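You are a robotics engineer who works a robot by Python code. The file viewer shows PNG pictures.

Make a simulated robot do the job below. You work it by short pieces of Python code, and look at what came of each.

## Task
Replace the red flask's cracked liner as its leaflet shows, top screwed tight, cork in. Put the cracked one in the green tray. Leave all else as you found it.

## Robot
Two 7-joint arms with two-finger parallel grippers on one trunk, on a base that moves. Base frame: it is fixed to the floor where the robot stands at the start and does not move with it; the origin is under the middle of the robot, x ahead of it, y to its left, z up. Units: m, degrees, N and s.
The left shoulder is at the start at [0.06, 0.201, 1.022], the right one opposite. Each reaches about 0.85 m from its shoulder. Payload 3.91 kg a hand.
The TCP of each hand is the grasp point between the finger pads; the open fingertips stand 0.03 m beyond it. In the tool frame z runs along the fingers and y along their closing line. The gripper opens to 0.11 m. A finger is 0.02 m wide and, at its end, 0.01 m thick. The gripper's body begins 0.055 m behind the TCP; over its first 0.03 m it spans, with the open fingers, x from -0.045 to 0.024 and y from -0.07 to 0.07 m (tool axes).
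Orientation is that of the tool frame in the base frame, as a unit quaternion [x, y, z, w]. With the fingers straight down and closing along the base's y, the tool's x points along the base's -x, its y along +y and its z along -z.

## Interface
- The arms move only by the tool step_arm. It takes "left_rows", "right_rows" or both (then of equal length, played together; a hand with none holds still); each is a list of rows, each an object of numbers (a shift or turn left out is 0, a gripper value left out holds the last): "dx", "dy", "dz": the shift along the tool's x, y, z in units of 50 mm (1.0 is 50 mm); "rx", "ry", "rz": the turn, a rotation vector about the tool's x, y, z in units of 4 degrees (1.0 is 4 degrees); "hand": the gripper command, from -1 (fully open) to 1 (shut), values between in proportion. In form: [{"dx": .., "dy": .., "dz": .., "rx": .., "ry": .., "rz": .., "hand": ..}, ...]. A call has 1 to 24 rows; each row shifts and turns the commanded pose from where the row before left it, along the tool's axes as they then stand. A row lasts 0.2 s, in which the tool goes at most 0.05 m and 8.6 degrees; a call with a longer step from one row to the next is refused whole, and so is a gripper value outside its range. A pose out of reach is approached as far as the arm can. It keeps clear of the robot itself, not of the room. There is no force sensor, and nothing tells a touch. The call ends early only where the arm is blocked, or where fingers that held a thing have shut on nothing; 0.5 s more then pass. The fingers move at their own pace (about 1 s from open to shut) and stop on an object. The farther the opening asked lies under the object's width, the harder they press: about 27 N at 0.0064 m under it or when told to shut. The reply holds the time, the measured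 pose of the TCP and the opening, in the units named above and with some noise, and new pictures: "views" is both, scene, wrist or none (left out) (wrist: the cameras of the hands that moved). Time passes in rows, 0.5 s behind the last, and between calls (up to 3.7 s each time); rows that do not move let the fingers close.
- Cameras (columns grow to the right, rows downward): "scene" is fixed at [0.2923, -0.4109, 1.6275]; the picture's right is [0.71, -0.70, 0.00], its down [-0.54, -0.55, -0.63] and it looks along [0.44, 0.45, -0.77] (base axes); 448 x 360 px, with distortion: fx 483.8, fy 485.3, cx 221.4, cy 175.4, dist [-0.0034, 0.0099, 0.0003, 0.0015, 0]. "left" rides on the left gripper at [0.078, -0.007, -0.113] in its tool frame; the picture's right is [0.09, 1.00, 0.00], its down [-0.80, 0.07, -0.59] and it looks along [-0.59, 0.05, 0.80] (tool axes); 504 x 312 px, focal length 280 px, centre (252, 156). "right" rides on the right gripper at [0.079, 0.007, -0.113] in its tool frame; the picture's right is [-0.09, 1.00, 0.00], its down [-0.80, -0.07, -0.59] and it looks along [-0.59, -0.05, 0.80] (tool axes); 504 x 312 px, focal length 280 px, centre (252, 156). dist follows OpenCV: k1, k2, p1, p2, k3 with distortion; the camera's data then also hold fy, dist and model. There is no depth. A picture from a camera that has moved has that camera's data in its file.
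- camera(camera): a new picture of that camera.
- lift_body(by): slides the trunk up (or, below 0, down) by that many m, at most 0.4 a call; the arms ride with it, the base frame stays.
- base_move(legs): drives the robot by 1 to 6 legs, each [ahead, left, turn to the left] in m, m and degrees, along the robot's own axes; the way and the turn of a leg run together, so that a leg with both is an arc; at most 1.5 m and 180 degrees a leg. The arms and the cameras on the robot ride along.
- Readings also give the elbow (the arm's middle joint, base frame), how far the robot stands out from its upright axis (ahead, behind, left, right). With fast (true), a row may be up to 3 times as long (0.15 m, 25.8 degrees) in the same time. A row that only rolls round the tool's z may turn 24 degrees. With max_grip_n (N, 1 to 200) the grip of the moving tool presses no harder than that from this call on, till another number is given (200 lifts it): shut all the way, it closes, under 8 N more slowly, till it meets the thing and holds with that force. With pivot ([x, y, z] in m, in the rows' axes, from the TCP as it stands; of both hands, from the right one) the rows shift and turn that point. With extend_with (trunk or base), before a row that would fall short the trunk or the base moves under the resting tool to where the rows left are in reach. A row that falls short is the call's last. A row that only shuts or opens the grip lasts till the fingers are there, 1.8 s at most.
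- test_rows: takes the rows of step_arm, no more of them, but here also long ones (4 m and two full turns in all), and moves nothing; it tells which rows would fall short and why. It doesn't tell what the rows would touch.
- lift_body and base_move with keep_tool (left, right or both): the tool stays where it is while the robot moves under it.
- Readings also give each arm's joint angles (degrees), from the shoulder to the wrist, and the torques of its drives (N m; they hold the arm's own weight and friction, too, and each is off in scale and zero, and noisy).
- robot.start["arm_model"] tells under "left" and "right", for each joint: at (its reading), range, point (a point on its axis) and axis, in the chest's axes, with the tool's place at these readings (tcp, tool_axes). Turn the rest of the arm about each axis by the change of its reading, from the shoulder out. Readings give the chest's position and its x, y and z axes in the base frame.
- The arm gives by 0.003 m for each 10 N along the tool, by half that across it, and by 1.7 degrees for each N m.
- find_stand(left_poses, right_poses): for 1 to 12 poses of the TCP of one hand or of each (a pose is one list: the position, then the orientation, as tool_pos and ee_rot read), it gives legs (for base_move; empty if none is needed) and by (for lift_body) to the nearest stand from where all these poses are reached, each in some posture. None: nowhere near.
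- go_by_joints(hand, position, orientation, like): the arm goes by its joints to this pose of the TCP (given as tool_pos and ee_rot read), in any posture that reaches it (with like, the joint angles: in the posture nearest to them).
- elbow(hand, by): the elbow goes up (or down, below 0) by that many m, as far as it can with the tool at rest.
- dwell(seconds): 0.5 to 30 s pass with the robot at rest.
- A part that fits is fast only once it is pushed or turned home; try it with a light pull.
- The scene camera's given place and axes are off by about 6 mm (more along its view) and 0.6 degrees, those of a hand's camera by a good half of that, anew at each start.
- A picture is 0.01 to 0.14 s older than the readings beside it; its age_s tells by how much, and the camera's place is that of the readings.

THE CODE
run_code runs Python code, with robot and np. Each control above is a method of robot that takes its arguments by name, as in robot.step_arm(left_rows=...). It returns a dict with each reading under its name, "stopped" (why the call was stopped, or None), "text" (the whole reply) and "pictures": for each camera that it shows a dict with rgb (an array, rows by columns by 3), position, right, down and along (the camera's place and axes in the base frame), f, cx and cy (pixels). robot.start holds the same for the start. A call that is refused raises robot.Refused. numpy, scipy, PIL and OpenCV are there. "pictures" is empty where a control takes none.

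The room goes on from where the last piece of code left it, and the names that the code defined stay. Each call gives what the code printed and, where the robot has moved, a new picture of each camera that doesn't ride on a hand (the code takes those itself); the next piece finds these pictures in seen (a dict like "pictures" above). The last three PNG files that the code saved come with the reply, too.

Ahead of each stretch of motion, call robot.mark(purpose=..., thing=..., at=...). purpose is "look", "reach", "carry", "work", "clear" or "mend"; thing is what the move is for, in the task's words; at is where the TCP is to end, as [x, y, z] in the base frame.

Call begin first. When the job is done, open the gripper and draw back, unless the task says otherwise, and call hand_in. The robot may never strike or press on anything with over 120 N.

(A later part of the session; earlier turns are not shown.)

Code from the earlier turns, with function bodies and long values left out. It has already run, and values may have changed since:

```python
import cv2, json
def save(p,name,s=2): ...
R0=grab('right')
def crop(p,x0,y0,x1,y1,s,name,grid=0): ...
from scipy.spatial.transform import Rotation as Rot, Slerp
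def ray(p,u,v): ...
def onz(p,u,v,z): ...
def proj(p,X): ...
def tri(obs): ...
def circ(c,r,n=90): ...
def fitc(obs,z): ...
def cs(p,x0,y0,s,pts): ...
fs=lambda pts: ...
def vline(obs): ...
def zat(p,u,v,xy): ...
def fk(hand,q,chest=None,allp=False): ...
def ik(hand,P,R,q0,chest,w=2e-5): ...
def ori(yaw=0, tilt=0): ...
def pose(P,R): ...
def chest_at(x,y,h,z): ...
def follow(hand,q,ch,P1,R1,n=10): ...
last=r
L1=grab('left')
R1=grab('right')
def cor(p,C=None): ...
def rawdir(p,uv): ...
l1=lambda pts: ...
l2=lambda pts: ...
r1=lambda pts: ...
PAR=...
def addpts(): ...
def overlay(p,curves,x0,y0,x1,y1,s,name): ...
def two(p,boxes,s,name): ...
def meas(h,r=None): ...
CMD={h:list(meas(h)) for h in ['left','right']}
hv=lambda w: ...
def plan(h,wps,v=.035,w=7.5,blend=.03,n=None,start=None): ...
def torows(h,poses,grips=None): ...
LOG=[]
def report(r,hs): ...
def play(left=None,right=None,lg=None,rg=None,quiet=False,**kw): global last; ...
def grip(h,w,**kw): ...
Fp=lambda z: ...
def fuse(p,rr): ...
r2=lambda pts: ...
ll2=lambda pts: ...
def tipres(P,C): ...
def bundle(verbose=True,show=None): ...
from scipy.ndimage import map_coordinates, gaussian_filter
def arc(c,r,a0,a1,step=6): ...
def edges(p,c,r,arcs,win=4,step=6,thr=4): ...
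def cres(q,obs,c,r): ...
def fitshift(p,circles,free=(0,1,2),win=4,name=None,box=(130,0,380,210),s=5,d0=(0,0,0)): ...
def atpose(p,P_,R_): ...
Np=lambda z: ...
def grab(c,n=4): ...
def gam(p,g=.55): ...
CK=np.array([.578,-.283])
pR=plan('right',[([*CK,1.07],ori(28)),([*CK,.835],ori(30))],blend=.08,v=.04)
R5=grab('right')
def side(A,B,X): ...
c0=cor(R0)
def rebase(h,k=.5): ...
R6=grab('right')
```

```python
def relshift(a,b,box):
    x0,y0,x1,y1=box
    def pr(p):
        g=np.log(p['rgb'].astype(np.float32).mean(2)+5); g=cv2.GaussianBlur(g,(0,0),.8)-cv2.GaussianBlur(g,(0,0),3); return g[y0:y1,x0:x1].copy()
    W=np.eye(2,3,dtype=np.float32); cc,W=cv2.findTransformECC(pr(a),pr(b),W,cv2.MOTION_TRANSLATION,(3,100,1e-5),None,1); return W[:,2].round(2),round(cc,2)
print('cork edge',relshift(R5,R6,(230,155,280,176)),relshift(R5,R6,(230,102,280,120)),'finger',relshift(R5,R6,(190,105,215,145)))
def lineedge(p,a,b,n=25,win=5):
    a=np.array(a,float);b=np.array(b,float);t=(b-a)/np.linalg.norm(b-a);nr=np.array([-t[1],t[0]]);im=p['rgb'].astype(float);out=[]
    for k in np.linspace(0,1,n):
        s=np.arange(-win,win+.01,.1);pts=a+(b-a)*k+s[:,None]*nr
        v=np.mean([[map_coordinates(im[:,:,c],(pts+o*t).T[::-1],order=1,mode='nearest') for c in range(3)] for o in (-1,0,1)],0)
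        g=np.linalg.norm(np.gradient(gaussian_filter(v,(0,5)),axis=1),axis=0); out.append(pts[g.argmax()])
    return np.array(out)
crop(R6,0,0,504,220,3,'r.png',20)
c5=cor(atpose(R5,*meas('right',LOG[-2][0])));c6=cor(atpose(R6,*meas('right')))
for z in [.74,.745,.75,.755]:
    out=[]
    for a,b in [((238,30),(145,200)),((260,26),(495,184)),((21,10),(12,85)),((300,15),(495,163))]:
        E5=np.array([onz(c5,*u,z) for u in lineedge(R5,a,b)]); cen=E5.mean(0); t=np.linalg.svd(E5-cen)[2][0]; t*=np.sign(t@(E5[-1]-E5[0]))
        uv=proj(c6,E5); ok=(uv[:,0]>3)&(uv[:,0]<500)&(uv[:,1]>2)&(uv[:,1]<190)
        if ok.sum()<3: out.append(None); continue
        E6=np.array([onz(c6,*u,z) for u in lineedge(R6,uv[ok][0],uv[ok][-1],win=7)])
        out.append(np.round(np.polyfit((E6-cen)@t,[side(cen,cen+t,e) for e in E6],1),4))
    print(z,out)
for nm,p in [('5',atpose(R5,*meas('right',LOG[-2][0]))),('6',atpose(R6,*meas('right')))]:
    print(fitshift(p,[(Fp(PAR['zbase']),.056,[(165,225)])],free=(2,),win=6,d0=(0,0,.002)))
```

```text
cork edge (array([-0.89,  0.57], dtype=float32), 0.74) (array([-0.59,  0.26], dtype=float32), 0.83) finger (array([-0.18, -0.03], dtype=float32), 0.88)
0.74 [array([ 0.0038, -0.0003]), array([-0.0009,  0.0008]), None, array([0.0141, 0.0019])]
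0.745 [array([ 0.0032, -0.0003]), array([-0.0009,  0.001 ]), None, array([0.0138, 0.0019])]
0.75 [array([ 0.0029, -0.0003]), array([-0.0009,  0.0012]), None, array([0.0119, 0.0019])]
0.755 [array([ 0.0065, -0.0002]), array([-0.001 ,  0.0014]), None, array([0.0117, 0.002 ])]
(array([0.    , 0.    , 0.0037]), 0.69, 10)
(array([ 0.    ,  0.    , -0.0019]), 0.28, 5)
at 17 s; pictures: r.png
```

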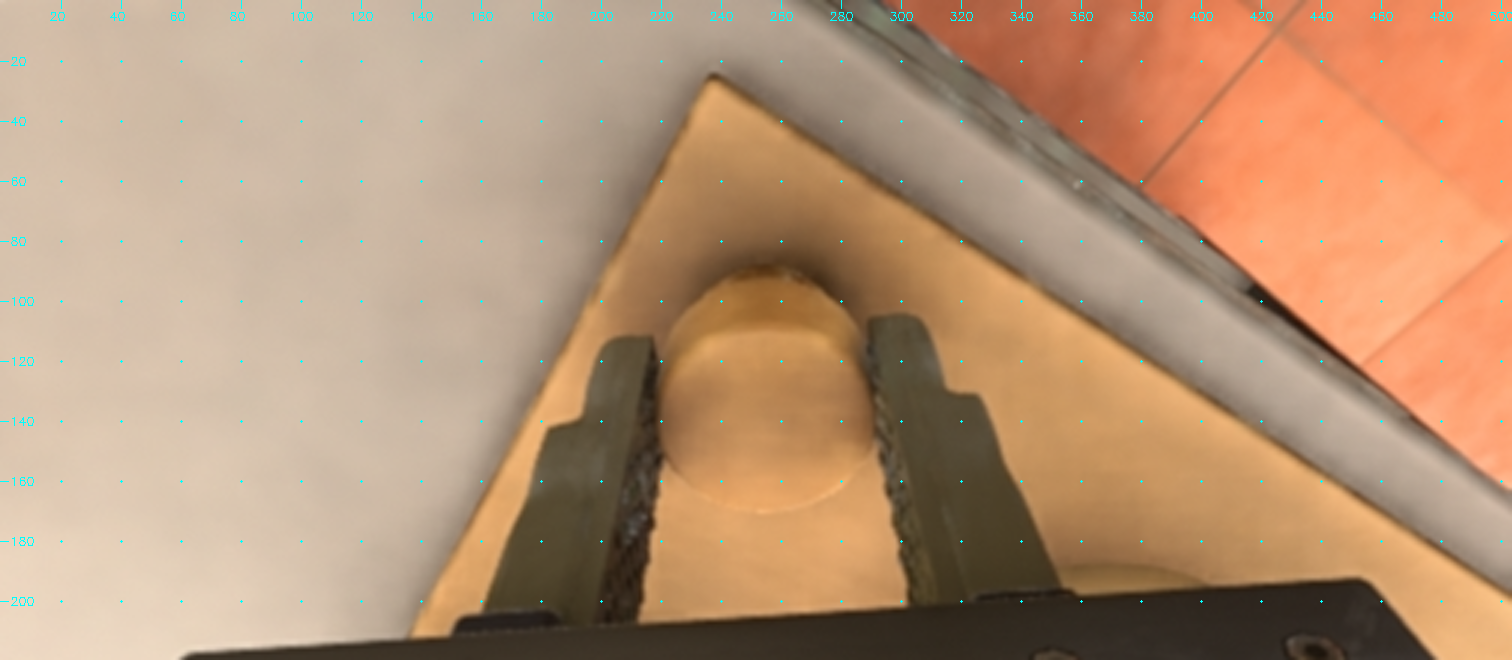

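```python
play(right=[(np.array([*CK,.802]),ori(30))])
R7=grab('right');print(relshift(R6,R7,(230,155,280,176)),relshift(R6,R7,(230,102,280,120)),'board',relshift(R6,R7,(215,10,265,50)),relshift(R6,R7,(345,180,410,194)))
robot.mark(purpose='clear',thing='cork',at=[*map(float,CK),.86])
grip('right',.056)
R8=grab('right');print(relshift(R7,R8,(230,155,280,176)),relshift(R7,R8,(230,102,280,120)),'board',relshift(R7,R8,(215,10,265,50)),relshift(R7,R8,(355,180,410,194)))
crop(R8,160,0,360,210,5,'r.png',20)
```

```text
right t 17.2 pos [ 0.5767 -0.2844  0.8018] err mm [-1.3 -1.4 -0.2] rot [-0.08 -0.14  0.02] open 0.0383 
    q [-14.3, 56.8, -29.2, 128.9, -49.8, -5.1, 32.1] tq [-4.42, -12.24, -0.1, 0.41, -0.07, 0.13, 0.06]
(array([-0.01, -0.03], dtype=float32), 0.96) (array([-0.14,  0.02], dtype=float32), 1.0) board (array([0.61, 0.74], dtype=float32), 0.94) (array([0.36, 1.  ], dtype=float32), 0.92)
right t 17.9 pos [ 0.5776 -0.284   0.8018] err mm [-0.4 -1.  -0.2] rot [-0.08 -0.14  0.02] open 0.0563 
    q [-14.1, 56.8, -29.1, 128.8, -49.9, -5.0, 32.1] tq [-5.33, -11.51, -0.31, 0.31, -0.01, -0.04, 0.1]
(array([0.9 , 0.11], dtype=float32), 0.86) (array([0.75, 0.59], dtype=float32), 0.96) board (array([1.54, 0.52], dtype=float32), 0.95) (array([2.79, 0.21], dtype=float32), 0.58)
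at 18 s; pictures: scene, r.png
```

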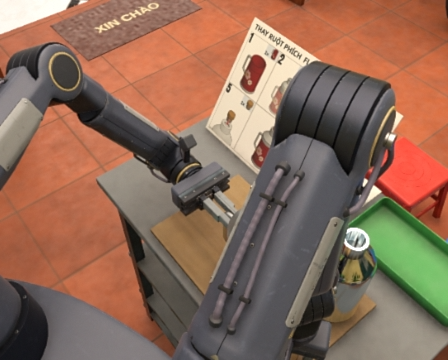

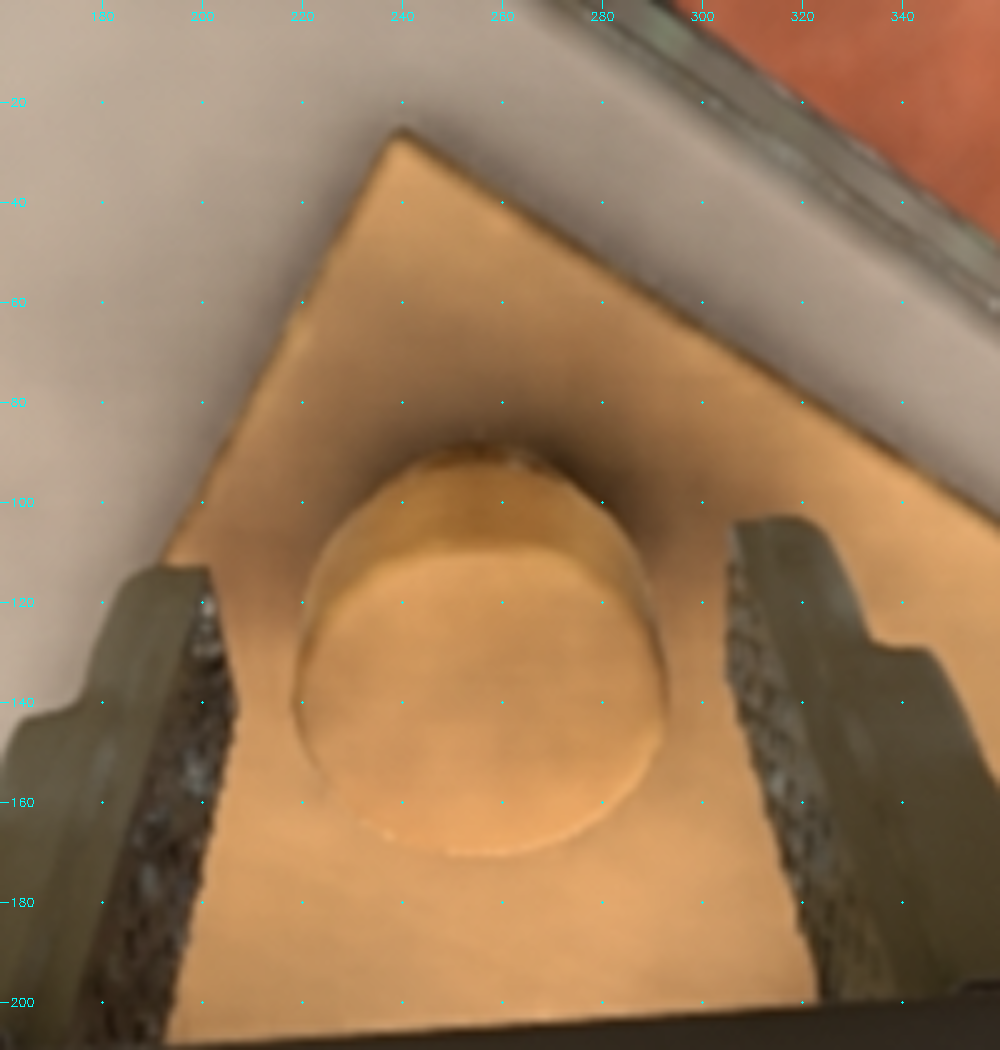

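```python
CORKPOSE=(np.array([.5775,-.2838,.802]),ori(30))
rebase('right')
robot.mark(purpose='reach',thing="flask's top",at=list(map(float,Fp(1.002))))
FX=np.array([.6560,-.1436])
pR=plan('right',[([*CK,.90],ori(15)),([*CK+[.005,.01],1.07],ori(-42)),([*FX,1.048],ori(-105))],blend=.08,v=.04,w=8.3)
print(len(pR),robot.test_rows(right_rows=torows('right',pR))['text'])
play(right=pR,rg={6:.082})
R9=grab('right');S9=grab('scene');L9=grab('left')
F2=lambda z:np.array([*FX,z])
def intool(p,X): P_,R_=p['tp']; return R_.T@(np.array(X)-P_)
d=fitshift(R9,[(F2(PAR['zsh']),.06,[(-45,195)]),(F2(PAR['zneck']),.03,[(0,360)])],name='r.png',win=6);print(d,intool(R9,F2(PAR['zneck'])+d[0]))
print(fitshift(R9,[(F2(PAR['zsh']),.06,[(-45,195)])],win=6),fitshift(R9,[(F2(PAR['zneck']),.03,[(0,360)])],win=6))
print([l for l in last['text'].split('\n') if 'allow' in l])
```

```text
19 every row is in reach
right t 22.1 pos [ 0.6558 -0.1419  1.0481] err mm [-0.2  1.7  0.1] rot [-0.07  0.09  0.05] open 0.0822 
    q [-33.7, 29.1, -17.6, 103.3, -12.9, 55.8, 145.6] tq [-4.51, -10.47, 1.57, -4.78, -0.08, -0.09, 0.05]
(array([-0.0007, -0.0024, -0.0004]), 0.03, 90) [-0.0025 -0.      0.0527]
(array([-0.0007, -0.0025, -0.001 ]), 0.1, 30) (array([-0.0007, -0.0022, -0.0001]), 0.03, 61)
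["right joints allow a turn about the tool's z of: [90.0, -360.0]"]
at 22 s; pictures: scene, r.png
```

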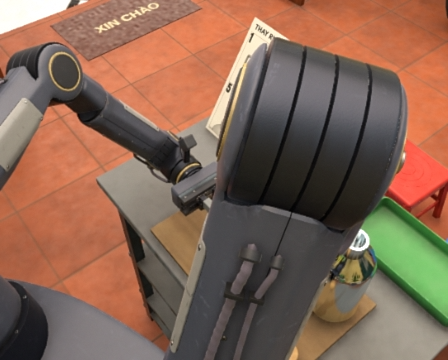

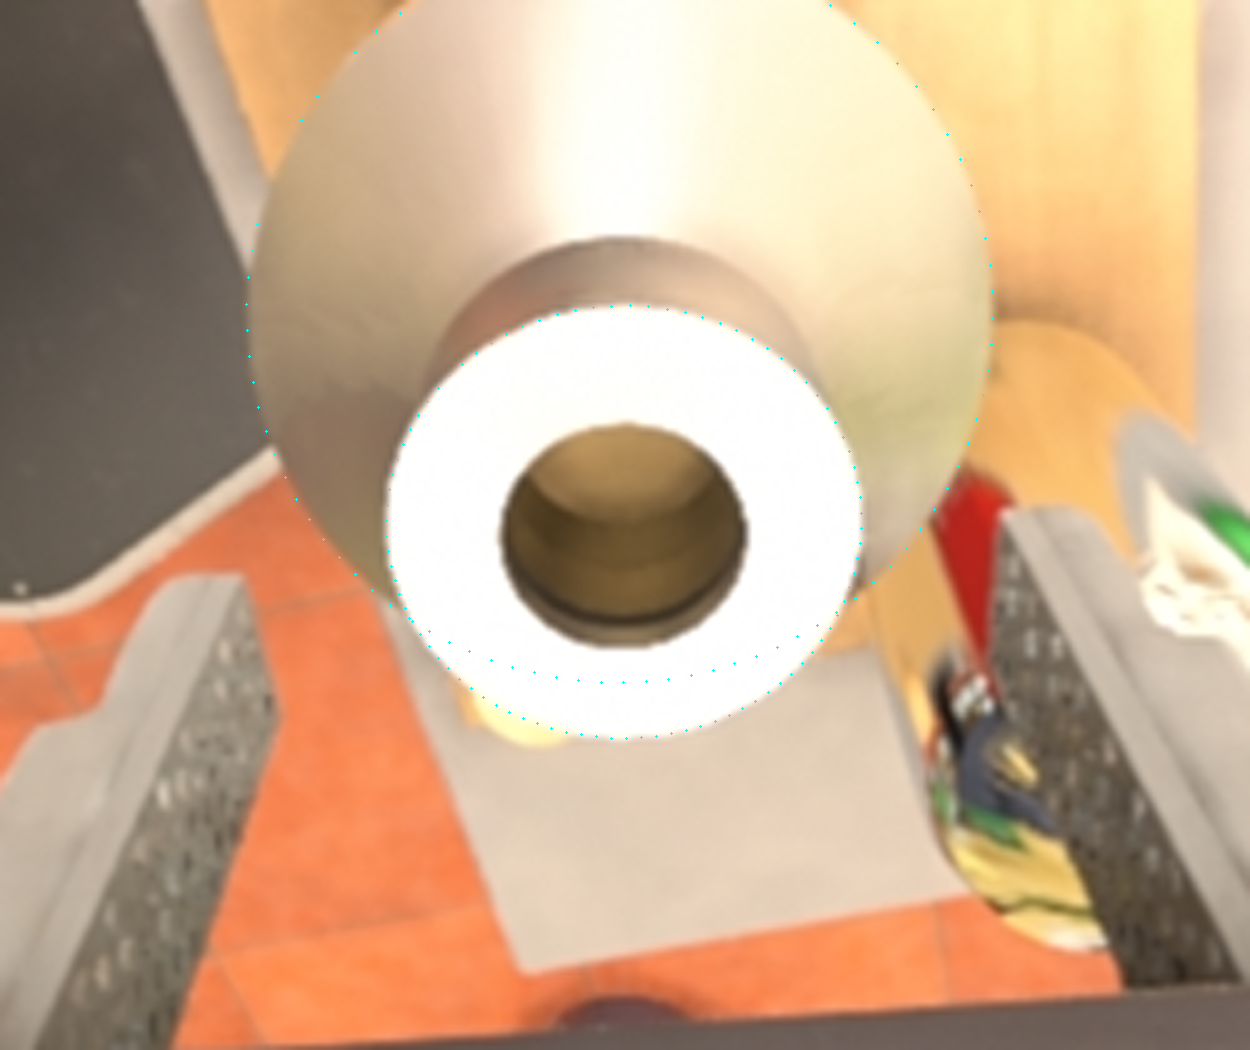

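```python
G=np.array([*(FX+[-.0006,-.0021]),1.002])
play(right=plan('right',[(G,None)],v=.02),rg={2:.074})
grip('right',0)
R10=grab('right');L10=grab('left')
YAW=-105
def topintool(p,yaw,zoff=0,name=None):
    P_=p['tp'][0]; c=np.array([P_[0],P_[1],PAR['zneck']+zoff]); a=yaw+180
    d=fitshift(p,[(c-[0,0,PAR['zneck']-PAR['zsh']],.06,[(a-110,a+110)]),(c,.03,[(a-60,a+60)]),(c,.0152,[(0,360)])],name=name,win=6); return intool(p,c+d[0]),d[1:]
def skirt(p,z0=0,name=None):
    return fitshift(p,[(F2(PAR['zsh']),.06,[(15,155)]),(F2(PAR['zsk']),.06,[(15,155)])],free=(0,2),win=7,name=name,d0=(0,0,z0))
print(topintool(R10,YAW),skirt(L9),skirt(L10))
def roll(y0,y1,dz=0,w=20):
    P0=CMD['right'][0].copy(); n=1
    pr=lambda n:np.minimum(1,np.minimum((np.arange(n)+1)*.35,(n-np.arange(n))*.4))
    while pr(n).sum()*w<abs(y1-y0): n+=1
    s=np.cumsum(pr(n))/pr(n).sum(); R0_=CMD['right'][1]
    return [(P0-R0_[:,2]*dz*k,R0_@Rot.from_euler('z',-(y1-y0)*k,degrees=True).as_matrix()) for k in s]
robot.mark(purpose='work',thing="flask's top",at=list(map(float,G)))
play(right=roll(-105,-15,w=14)); YAW=-15
R11=grab('right');L11=grab('left');print(topintool(R11,YAW,name='r.png'),skirt(L11,name='l.png'))
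```

```text
right t 23.4 pos [ 0.6557 -0.1445  1.004 ] err mm [0.3 1.2 2. ] rot [-0.23  0.11 -0.27] open 0.0742 
    q [-31.7, 33.7, -18.1, 106.2, -12.7, 47.9, 145.3] tq [-4.34, -11.25, 1.1, -4.37, 0.02, -0.09, 0.09]
right t 24.6 pos [ 0.6552 -0.144   1.0045] err mm [-0.2  1.7  2.5] rot [-0.23  0.11 -0.27] open 0.0581 
    q [-31.8, 33.7, -18.1, 106.2, -12.7, 48.0, 145.4] tq [-4.55, -10.16, 0.75, -4.55, -0.33, -0.01, 0.18]
(array([-0.0007, -0.0001,  0.0078]), (0.28, 111)) (array([-0.0021,  0.    , -0.0022]), 0.23, 42) (array([-0.0023,  0.    , -0.0022]), 0.28, 43)
right t 26.7 pos [ 0.6547 -0.1441  1.0044] err mm [-0.7  1.6  2.4] rot [-0.17 -0.44 -0.4 ] open 0.0581 
    q [-15.3, 32.4, 3.6, 106.2, -27.8, 51.2, 68.2] tq [-3.75, -9.23, 2.36, -1.43, 0.27, 0.25, -0.02]
(array([-0.0006, -0.0001,  0.0079]), (0.44, 109)) (array([-0.0021,  0.    , -0.0015]), 0.21, 41)
at 27 s; pictures: scene, r.png, l.png
```

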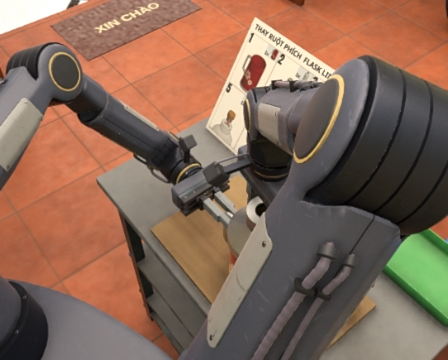

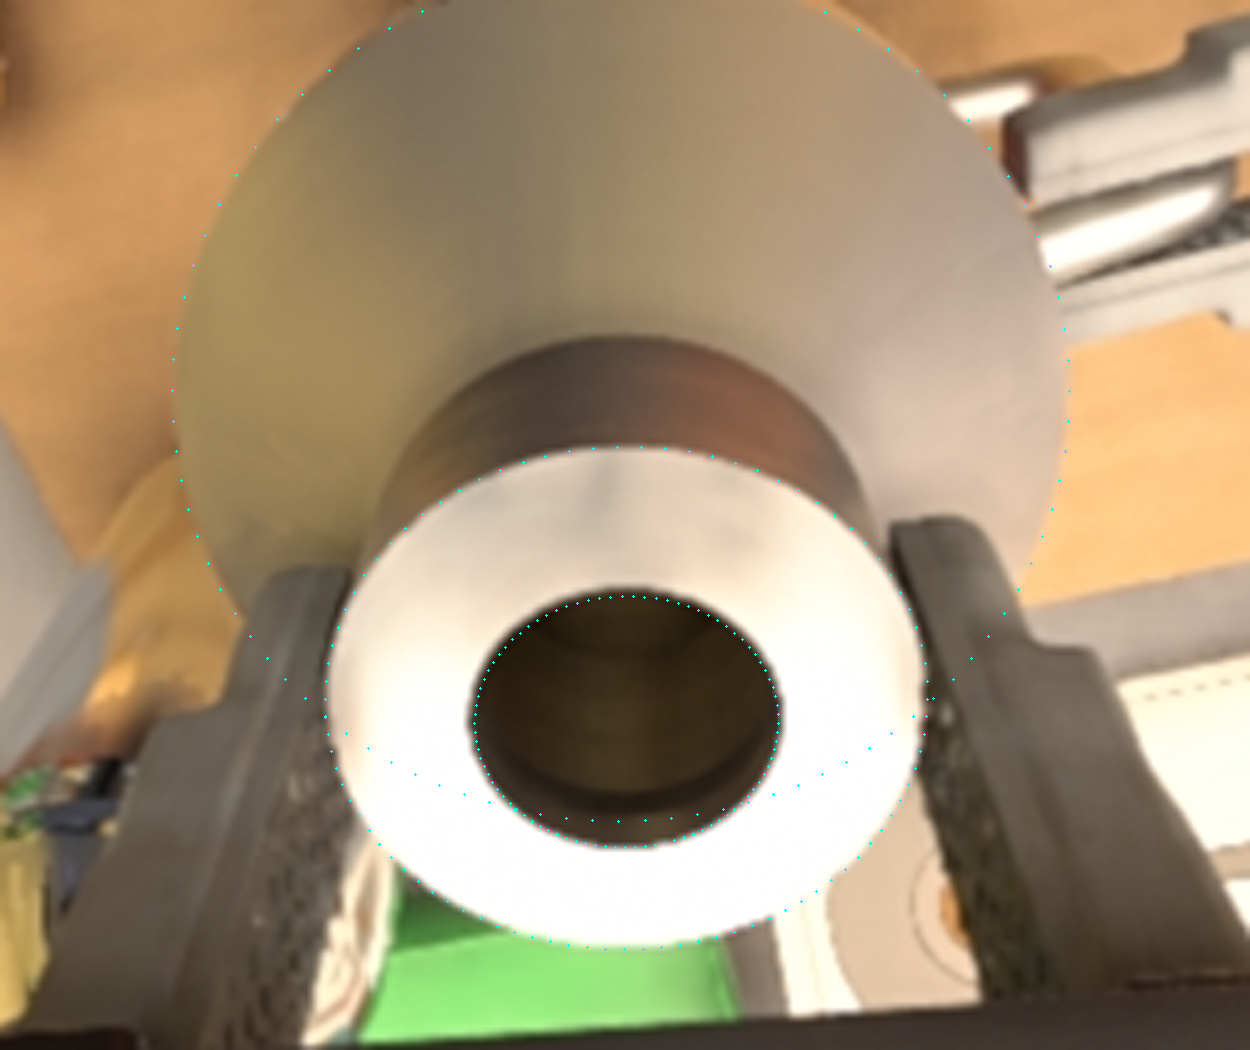

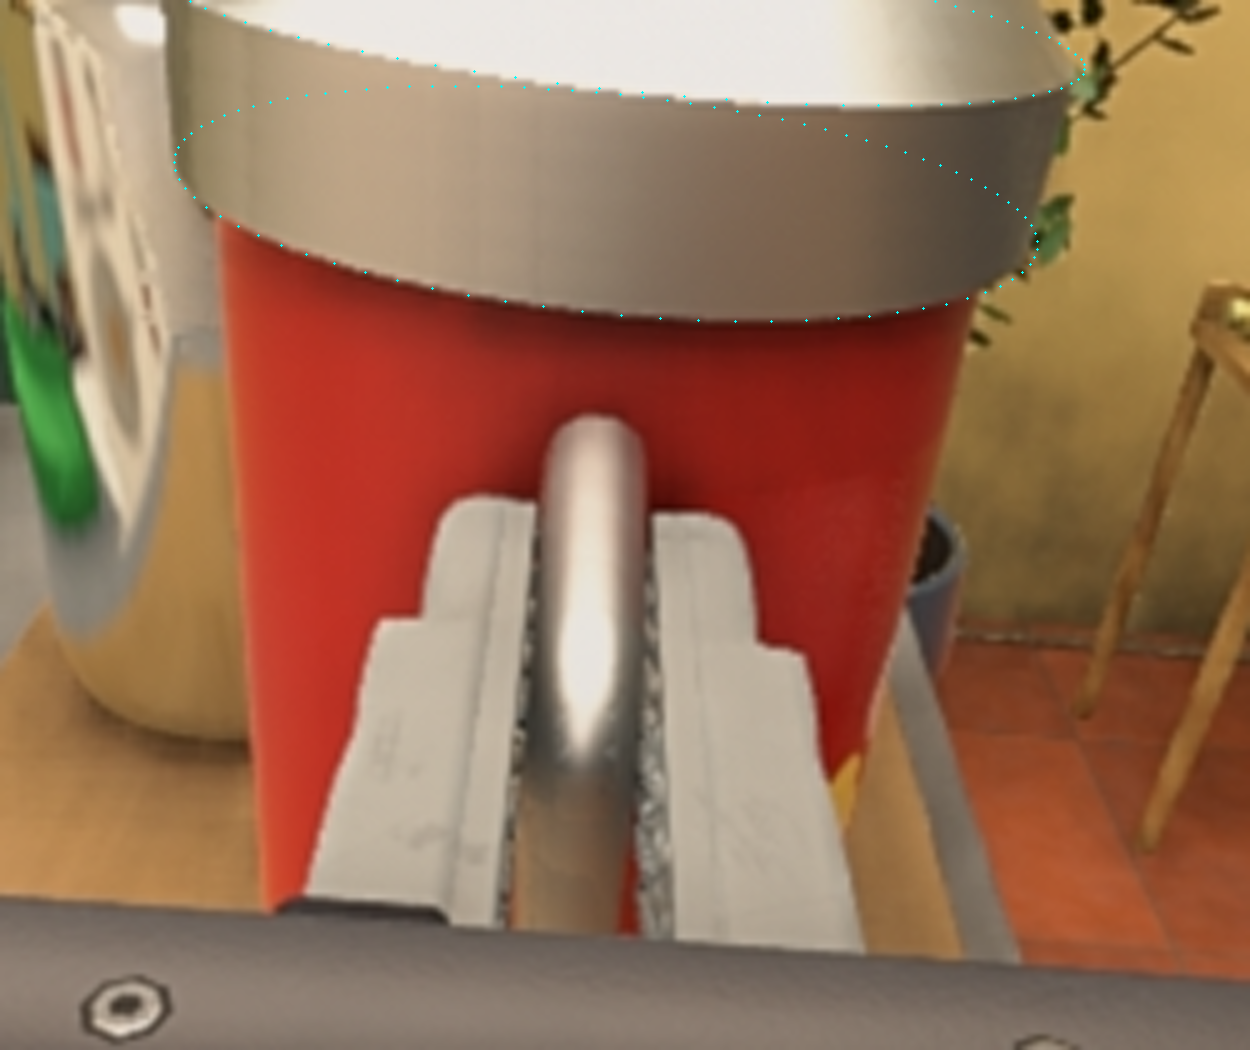

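```python
print([l for l in last['text'].split('\n') if 'allow' in l])
pR=roll(-15,215,dz=.0028)
print(len(pR),robot.test_rows(right_rows=torows('right',pR))['text'])
play(right=pR); YAW=215
def topintool(p,yaw,zoff=0,name=None):
    P_=p['tp'][0]; c=P_-[0,0,.0078+zoff]; a=yaw+180
    d=fitshift(p,[(c-[0,0,PAR['zneck']-PAR['zsh']],.0597,[(a-110,a+110)]),(c,.03,[(a-60,a+60)]),(c,.016,[(0,360)])],name=name,win=6); return intool(p,c+d[0]),d[1:]
R12=grab('right');L12=grab('left');print(topintool(R11,-15),topintool(R12,YAW,name='r.png'),skirt(L12,name='l.png'))
print(last['text'])
```

```text
["right joints allow a turn about the tool's z of: [180.0, -270.0]"]
14 every row is in reach
right t 29.9 pos [ 0.655  -0.1449  1.0058] err mm [-0.4  0.8  1. ] rot [0.22 0.07 0.17] open 0.0581 
    q [18.1, 42.6, 49.5, 106.3, -54.8, 67.3, -141.6] tq [-4.51, -11.74, 4.24, -2.08, -0.08, -0.08, -0.01]
(array([-0.0013, -0.0003,  0.0095]), (0.26, 105)) (array([-0.0011, -0.0002,  0.0092]), (0.24, 109)) (array([-0.0022,  0.    ,  0.0005]), 0.25, 40)
time_s: 29.9
left_tool_pos: [0.6647, -0.0494, 0.8828]
left_ee_rot: [-0.474, 0.525, -0.474, -0.524]
left_opening: 0.0117
left_joint angles: [10.6, 82.6, 6.2, 70.1, 50.7, 82.4, 33.7]
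left_joint torques: [-4.43, -16.04, 2.97, -2.23, 0.24, 0.75, -0.16]
left_elbow: [0.5149, 0.2145, 1.1413]
right_tool_pos: [0.655, -0.1449, 1.0058]
right_ee_rot: [0.953, 0.302, 0.0, -0.002]
right_opening: 0.0581
right_joint angles: [18.1, 42.6, 49.5, 106.3, -54.8, 67.3, -141.6]
right_joint torques: [-4.51, -11.74, 4.24, -2.08, -0.08, -0.08, -0.01]
right_elbow: [0.5695, -0.4236, 1.332]
right joints allow a turn about the tool's z of: [360.0, -40.0]
trunk travel left (down, up): [-0.565, 0.025]
robot x, y, heading: [0.2107, -0.1515, 14.9]
stands out: [0.599, 0.287, 0.346, 0.431]
chest position: [0.2136, -0.1523, 1.1219]
chest axes: [[0.9661, 0.2582, -0.0022], [-0.2582, 0.9661, 0.0003], [0.0022, 0.0003, 1.0]]
at 30 s; pictures: scene, r.png, l.png
```

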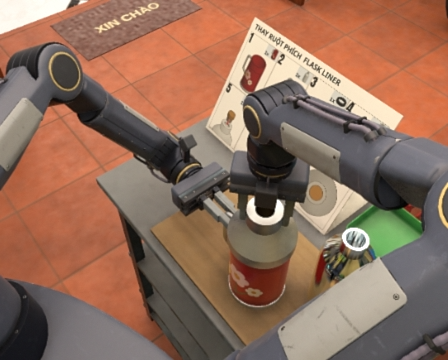

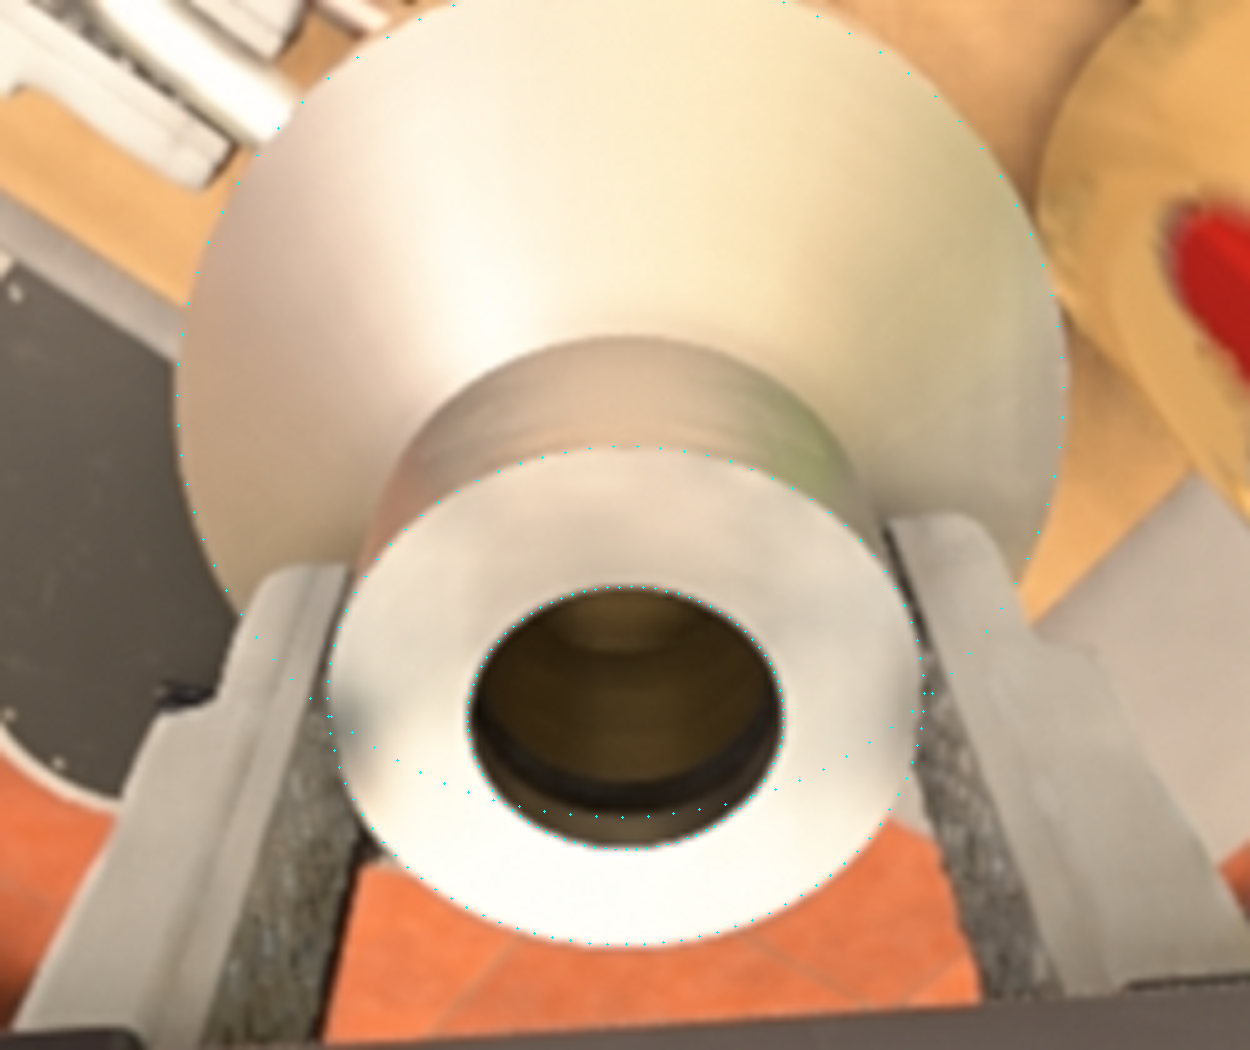

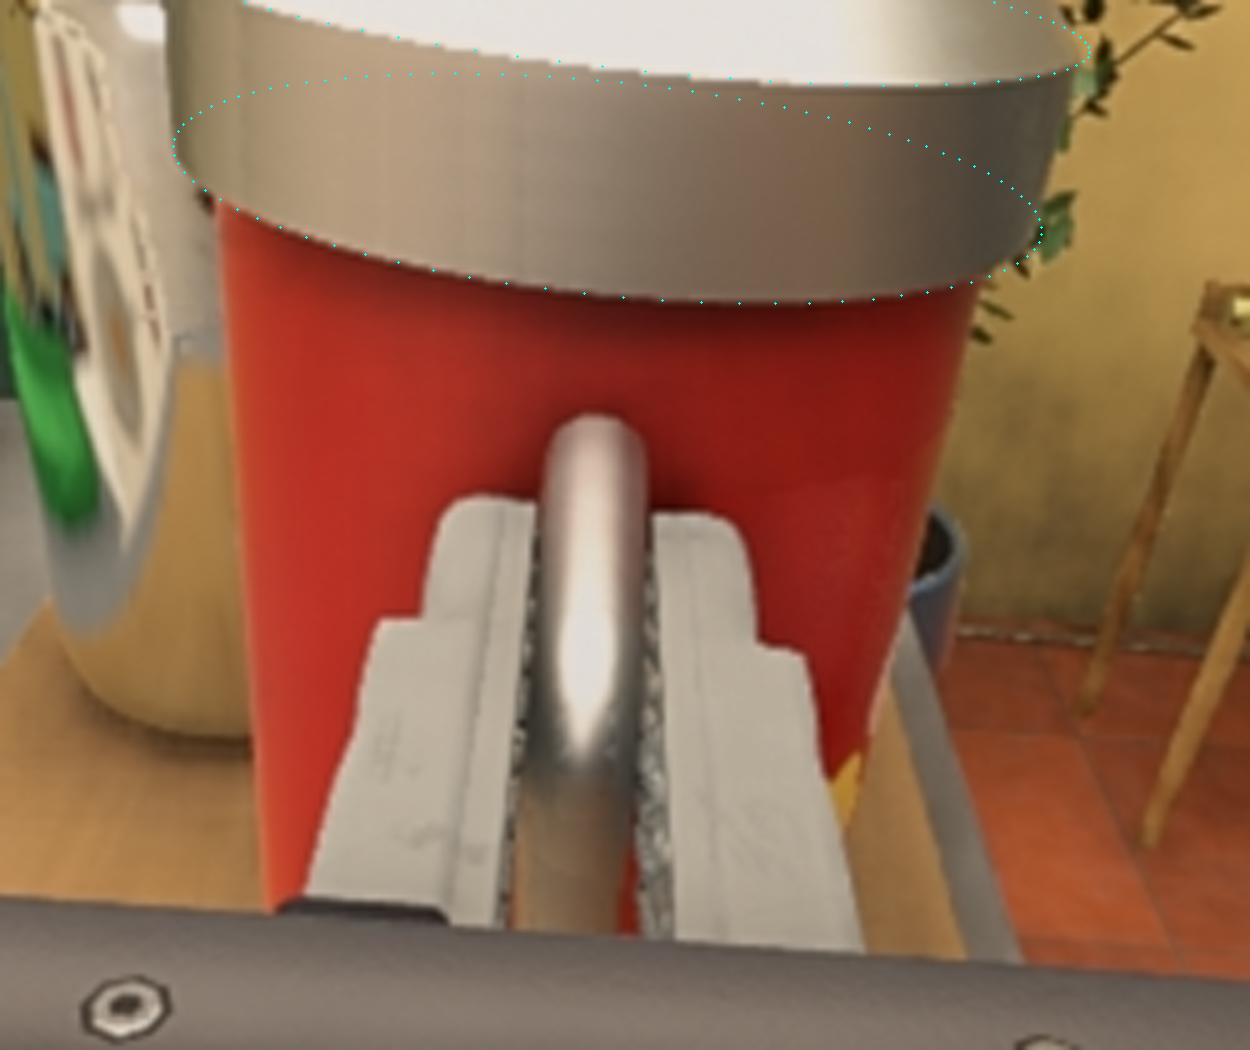

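```python
play(right=roll(215,230,dz=.003,w=10)); YAW=230
R13=grab('right');L13=grab('left');print(topintool(R13,YAW),skirt(L13,name='l.png',z0=.002))
print('handle',relshift(L12,L13,(230,75,270,98)),'bg',relshift(L12,L13,(360,50,470,170)),relshift(L12,L13,(10,50,125,160)),last['left_joint torques'],last['left_tool_pos'])
```

```text
right t 30.9 pos [ 0.6544 -0.1439  1.0054] err mm [-1.   1.8 -2.4] rot [ 0.   0.  -0.2] open 0.0581 
    q [19.2, 43.7, 51.6, 106.2, -56.1, 68.9, -155.2] tq [-5.47, -13.93, 6.24, -4.33, -0.11, 0.01, 0.07]
(array([-0.001 , -0.0002,  0.009 ]), (0.27, 111)) (array([-0.0022,  0.    ,  0.0006]), 0.22, 37)
handle (array([ 0.02, -0.02], dtype=float32), 1.0) bg (array([-0.25,  0.5 ], dtype=float32), 0.97) (array([0.19, 0.29], dtype=float32), 0.97) [-4.55, -15.67, 2.95, -2.44, 0.19, 0.6, -0.1] [0.6651, -0.0482, 0.8835]
at 31 s; pictures: scene, l.png
```

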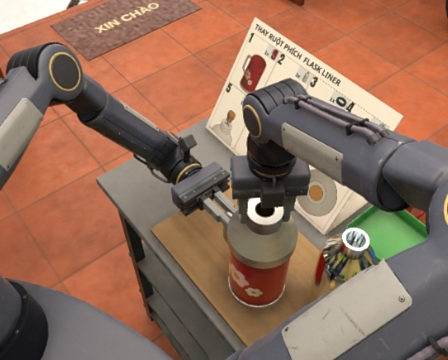

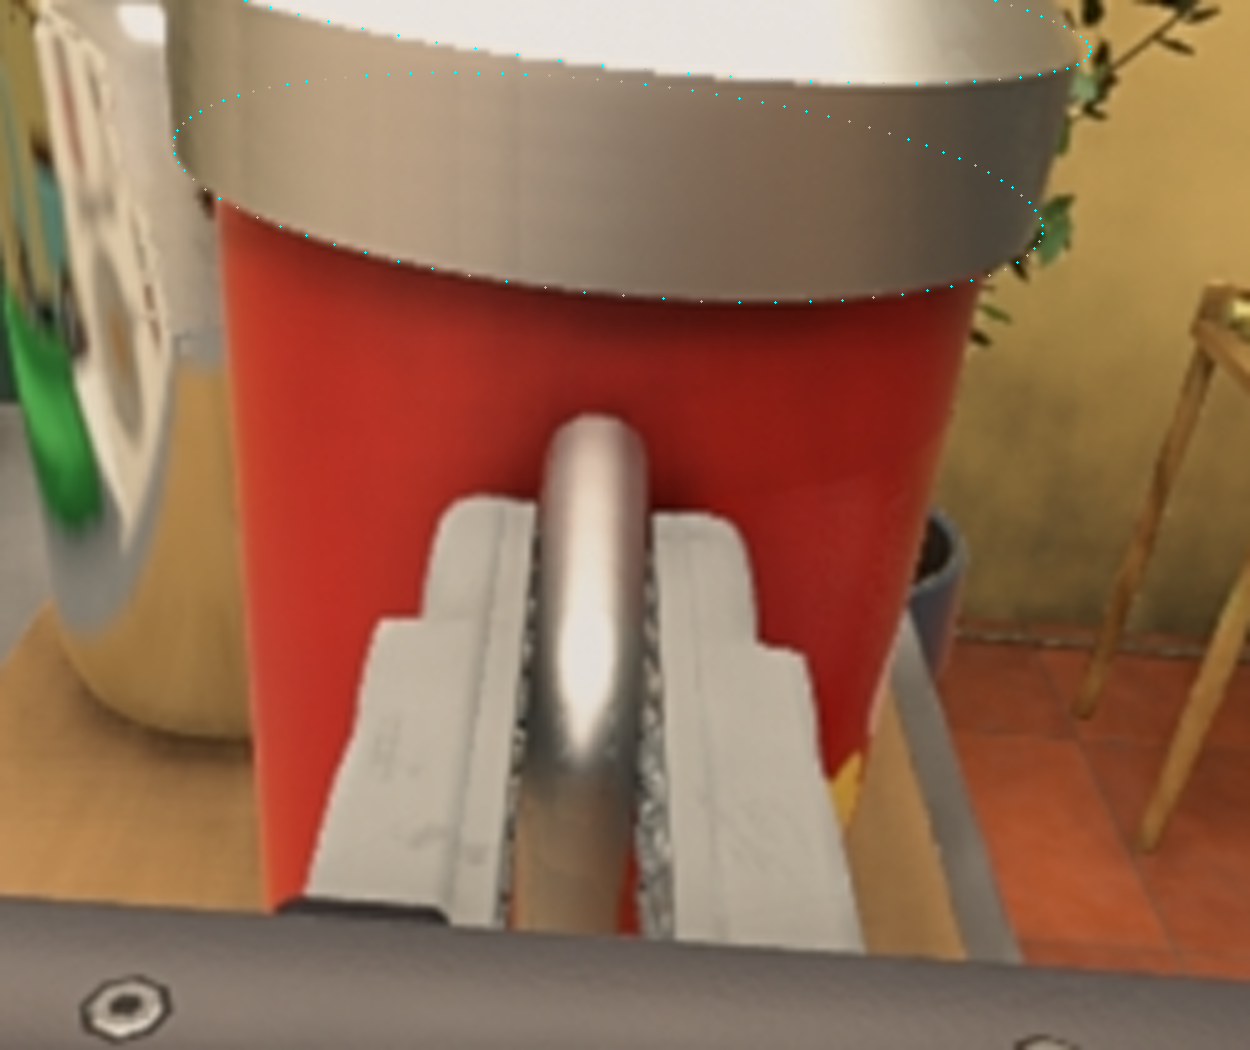

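```python
TURN=335
P0,R0_=CMD['right']
CMDz=[(P0+[0,0,-.001],R0_)]
save_=CMD['right']; CMD['right']=list(CMDz[0]); back=roll(230,-110,w=23.5); CMD['right']=save_
play(right=CMDz+CMDz+back,rg={1:.076}); YAW=-110
R14=grab('right');L14=grab('left');t=topintool(R14,YAW,name='r.png');print(t,skirt(L14,z0=.001))
```

```text
right t 35.4 pos [ 0.6532 -0.1439  1.0064] err mm [-2.2  1.8 -0.4] rot [-0.04  0.25 -0.27] open 0.076 
    q [-33.1, 33.7, -19.5, 106.1, -11.5, 48.1, 149.6] tq [-4.93, -10.73, 0.84, -4.71, 0.04, 0.08, 0.1]
(array([-0.0017,  0.0012,  0.0091]), (0.22, 108)) (array([-0.0021,  0.    ,  0.0006]), 0.2, 41)
at 35 s; pictures: scene, r.png
```

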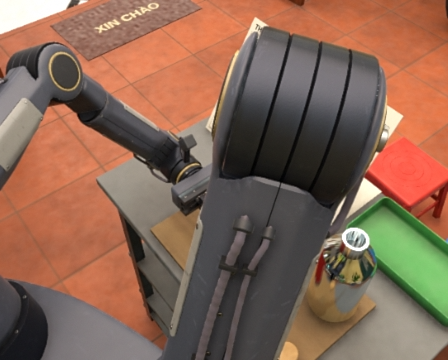

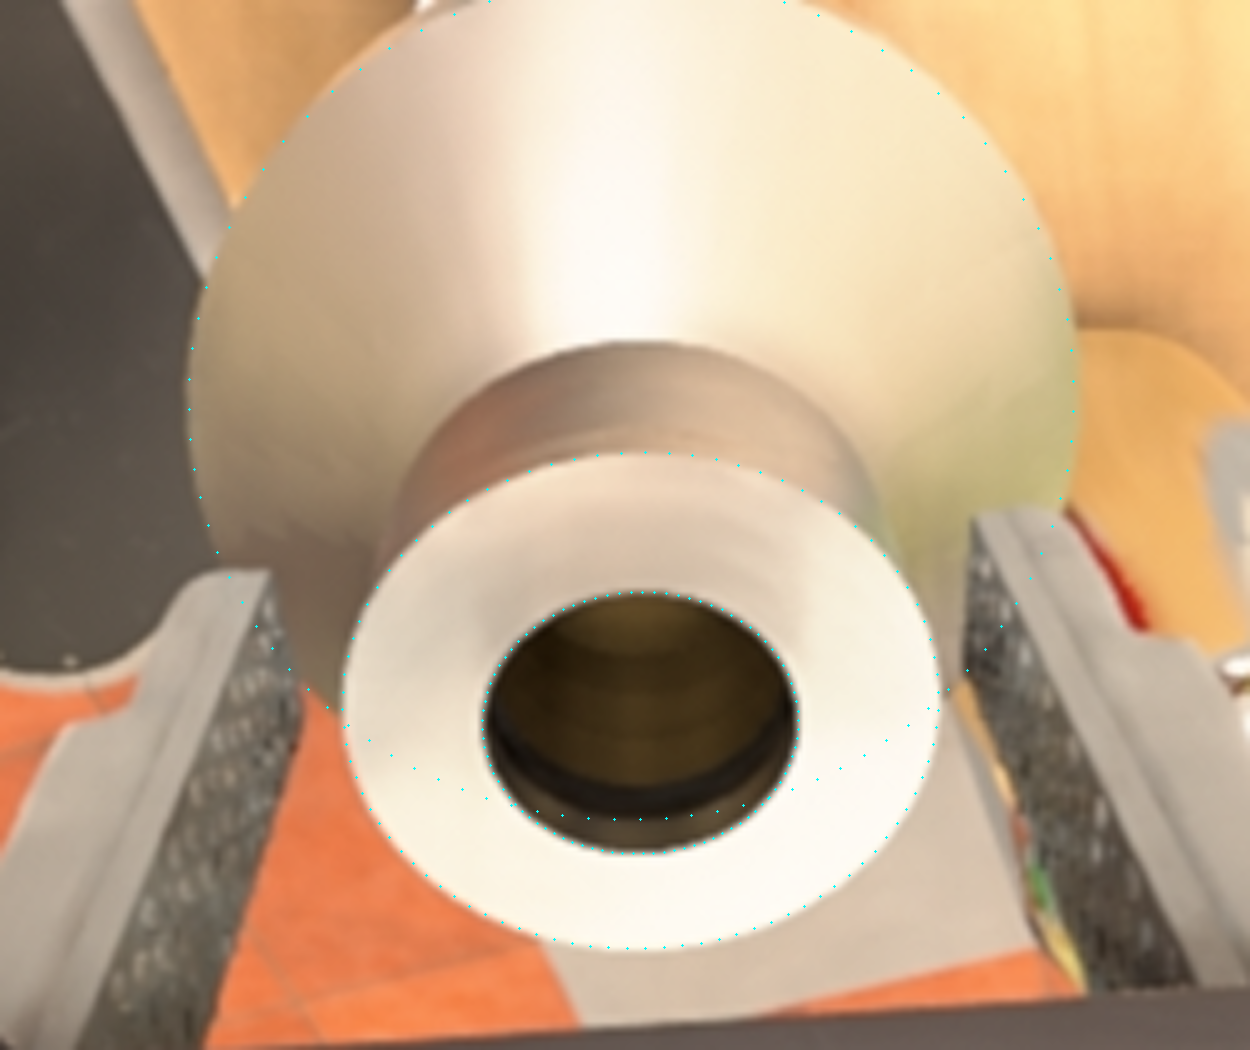

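```python
P0,R0_=CMD['right']; P1=P0+R0_@[-.0011,.0013,.0005]
play(right=[(P1,R0_),(P1,R0_)],rg={1:0})
play(right=roll(-110,90,dz=.0017+.0025)); YAW=90; TURN+=200
R15=grab('right');L15=grab('left');print(topintool(R15,YAW),skirt(L15,name='l.png',z0=.003))
```

```text
right t 37.0 pos [ 0.6544 -0.1445  1.0069] err mm [-1.8  2.7  0.6] rot [ 0.09  0.07 -0.2 ] open 0.0581 
    q [-32.8, 33.6, -19.5, 106.2, -11.6, 47.9, 149.1] tq [-3.36, -10.85, 0.68, -4.4, -0.31, -0.11, 0.01]
right t 39.8 pos [ 0.657  -0.144   1.0078] err mm [ 0.8  3.2 -2.7] rot [0.24 0.08 0.16] open 0.0577 
    q [1.4, 34.3, 25.4, 106.2, -39.9, 57.1, -27.7] tq [-3.26, -15.33, 2.77, -4.65, -0.93, 1.15, 0.03]
(array([-0.0003, -0.0002,  0.0087]), (0.28, 110)) (array([-0.0023,  0.    ,  0.0023]), 0.21, 38)
at 40 s; pictures: scene, l.png
```

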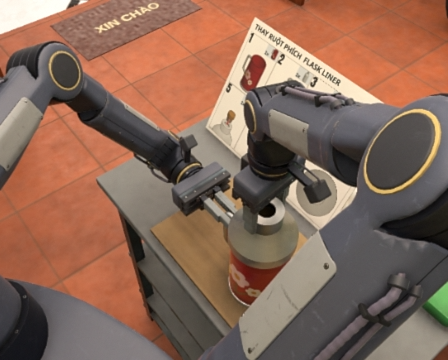

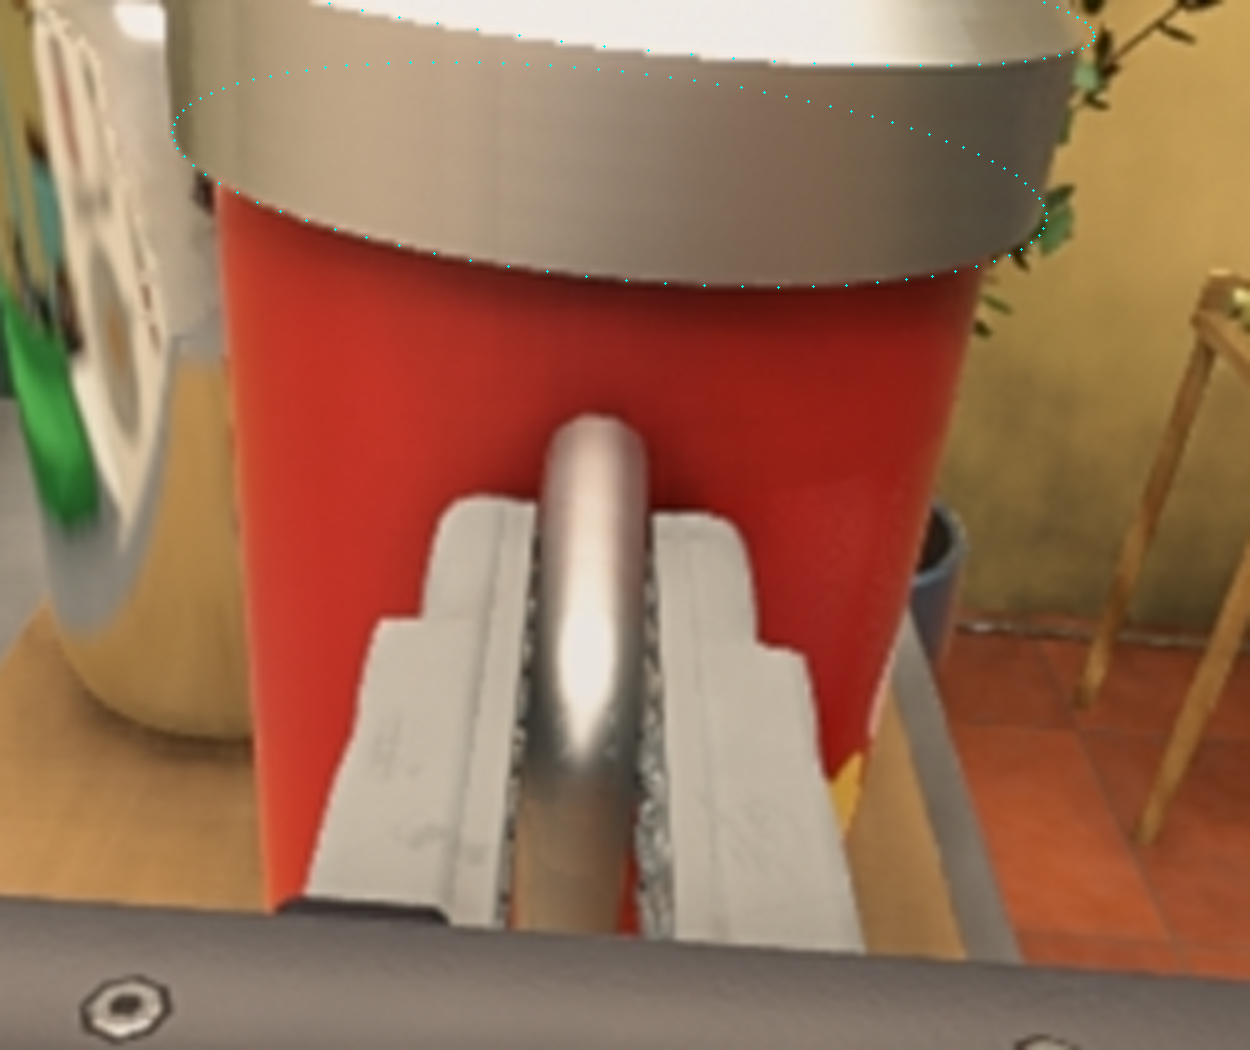

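```python
def drift(ps,d): 
    n=len(ps); return [(P_+np.array(d)*min(1,(i+1)/min(n,4)),R_) for i,(P_,R_) in enumerate(ps)]
play(right=drift(roll(90,235,dz=.0012),[0,.001,0])); YAW=235; TURN+=145
R16=grab('right');L16=grab('left');print(TURN,topintool(R16,YAW),skirt(L16,name='l.png',z0=.004))
```

```text
right t 41.9 pos [ 0.6561 -0.1454  1.0094] err mm [-0.1  0.8 -2.3] rot [0.   0.   0.03] open 0.0578 
    q [20.2, 43.9, 53.0, 106.3, -56.6, 69.6, -160.2] tq [-5.53, -15.43, 6.11, -4.0, -0.29, 0.38, -0.01]
680 (array([-0.0004, -0.0002,  0.0086]), (0.28, 111)) (array([-0.0019,  0.    ,  0.0035]), 0.19, 35)
at 42 s; pictures: scene, l.png
```

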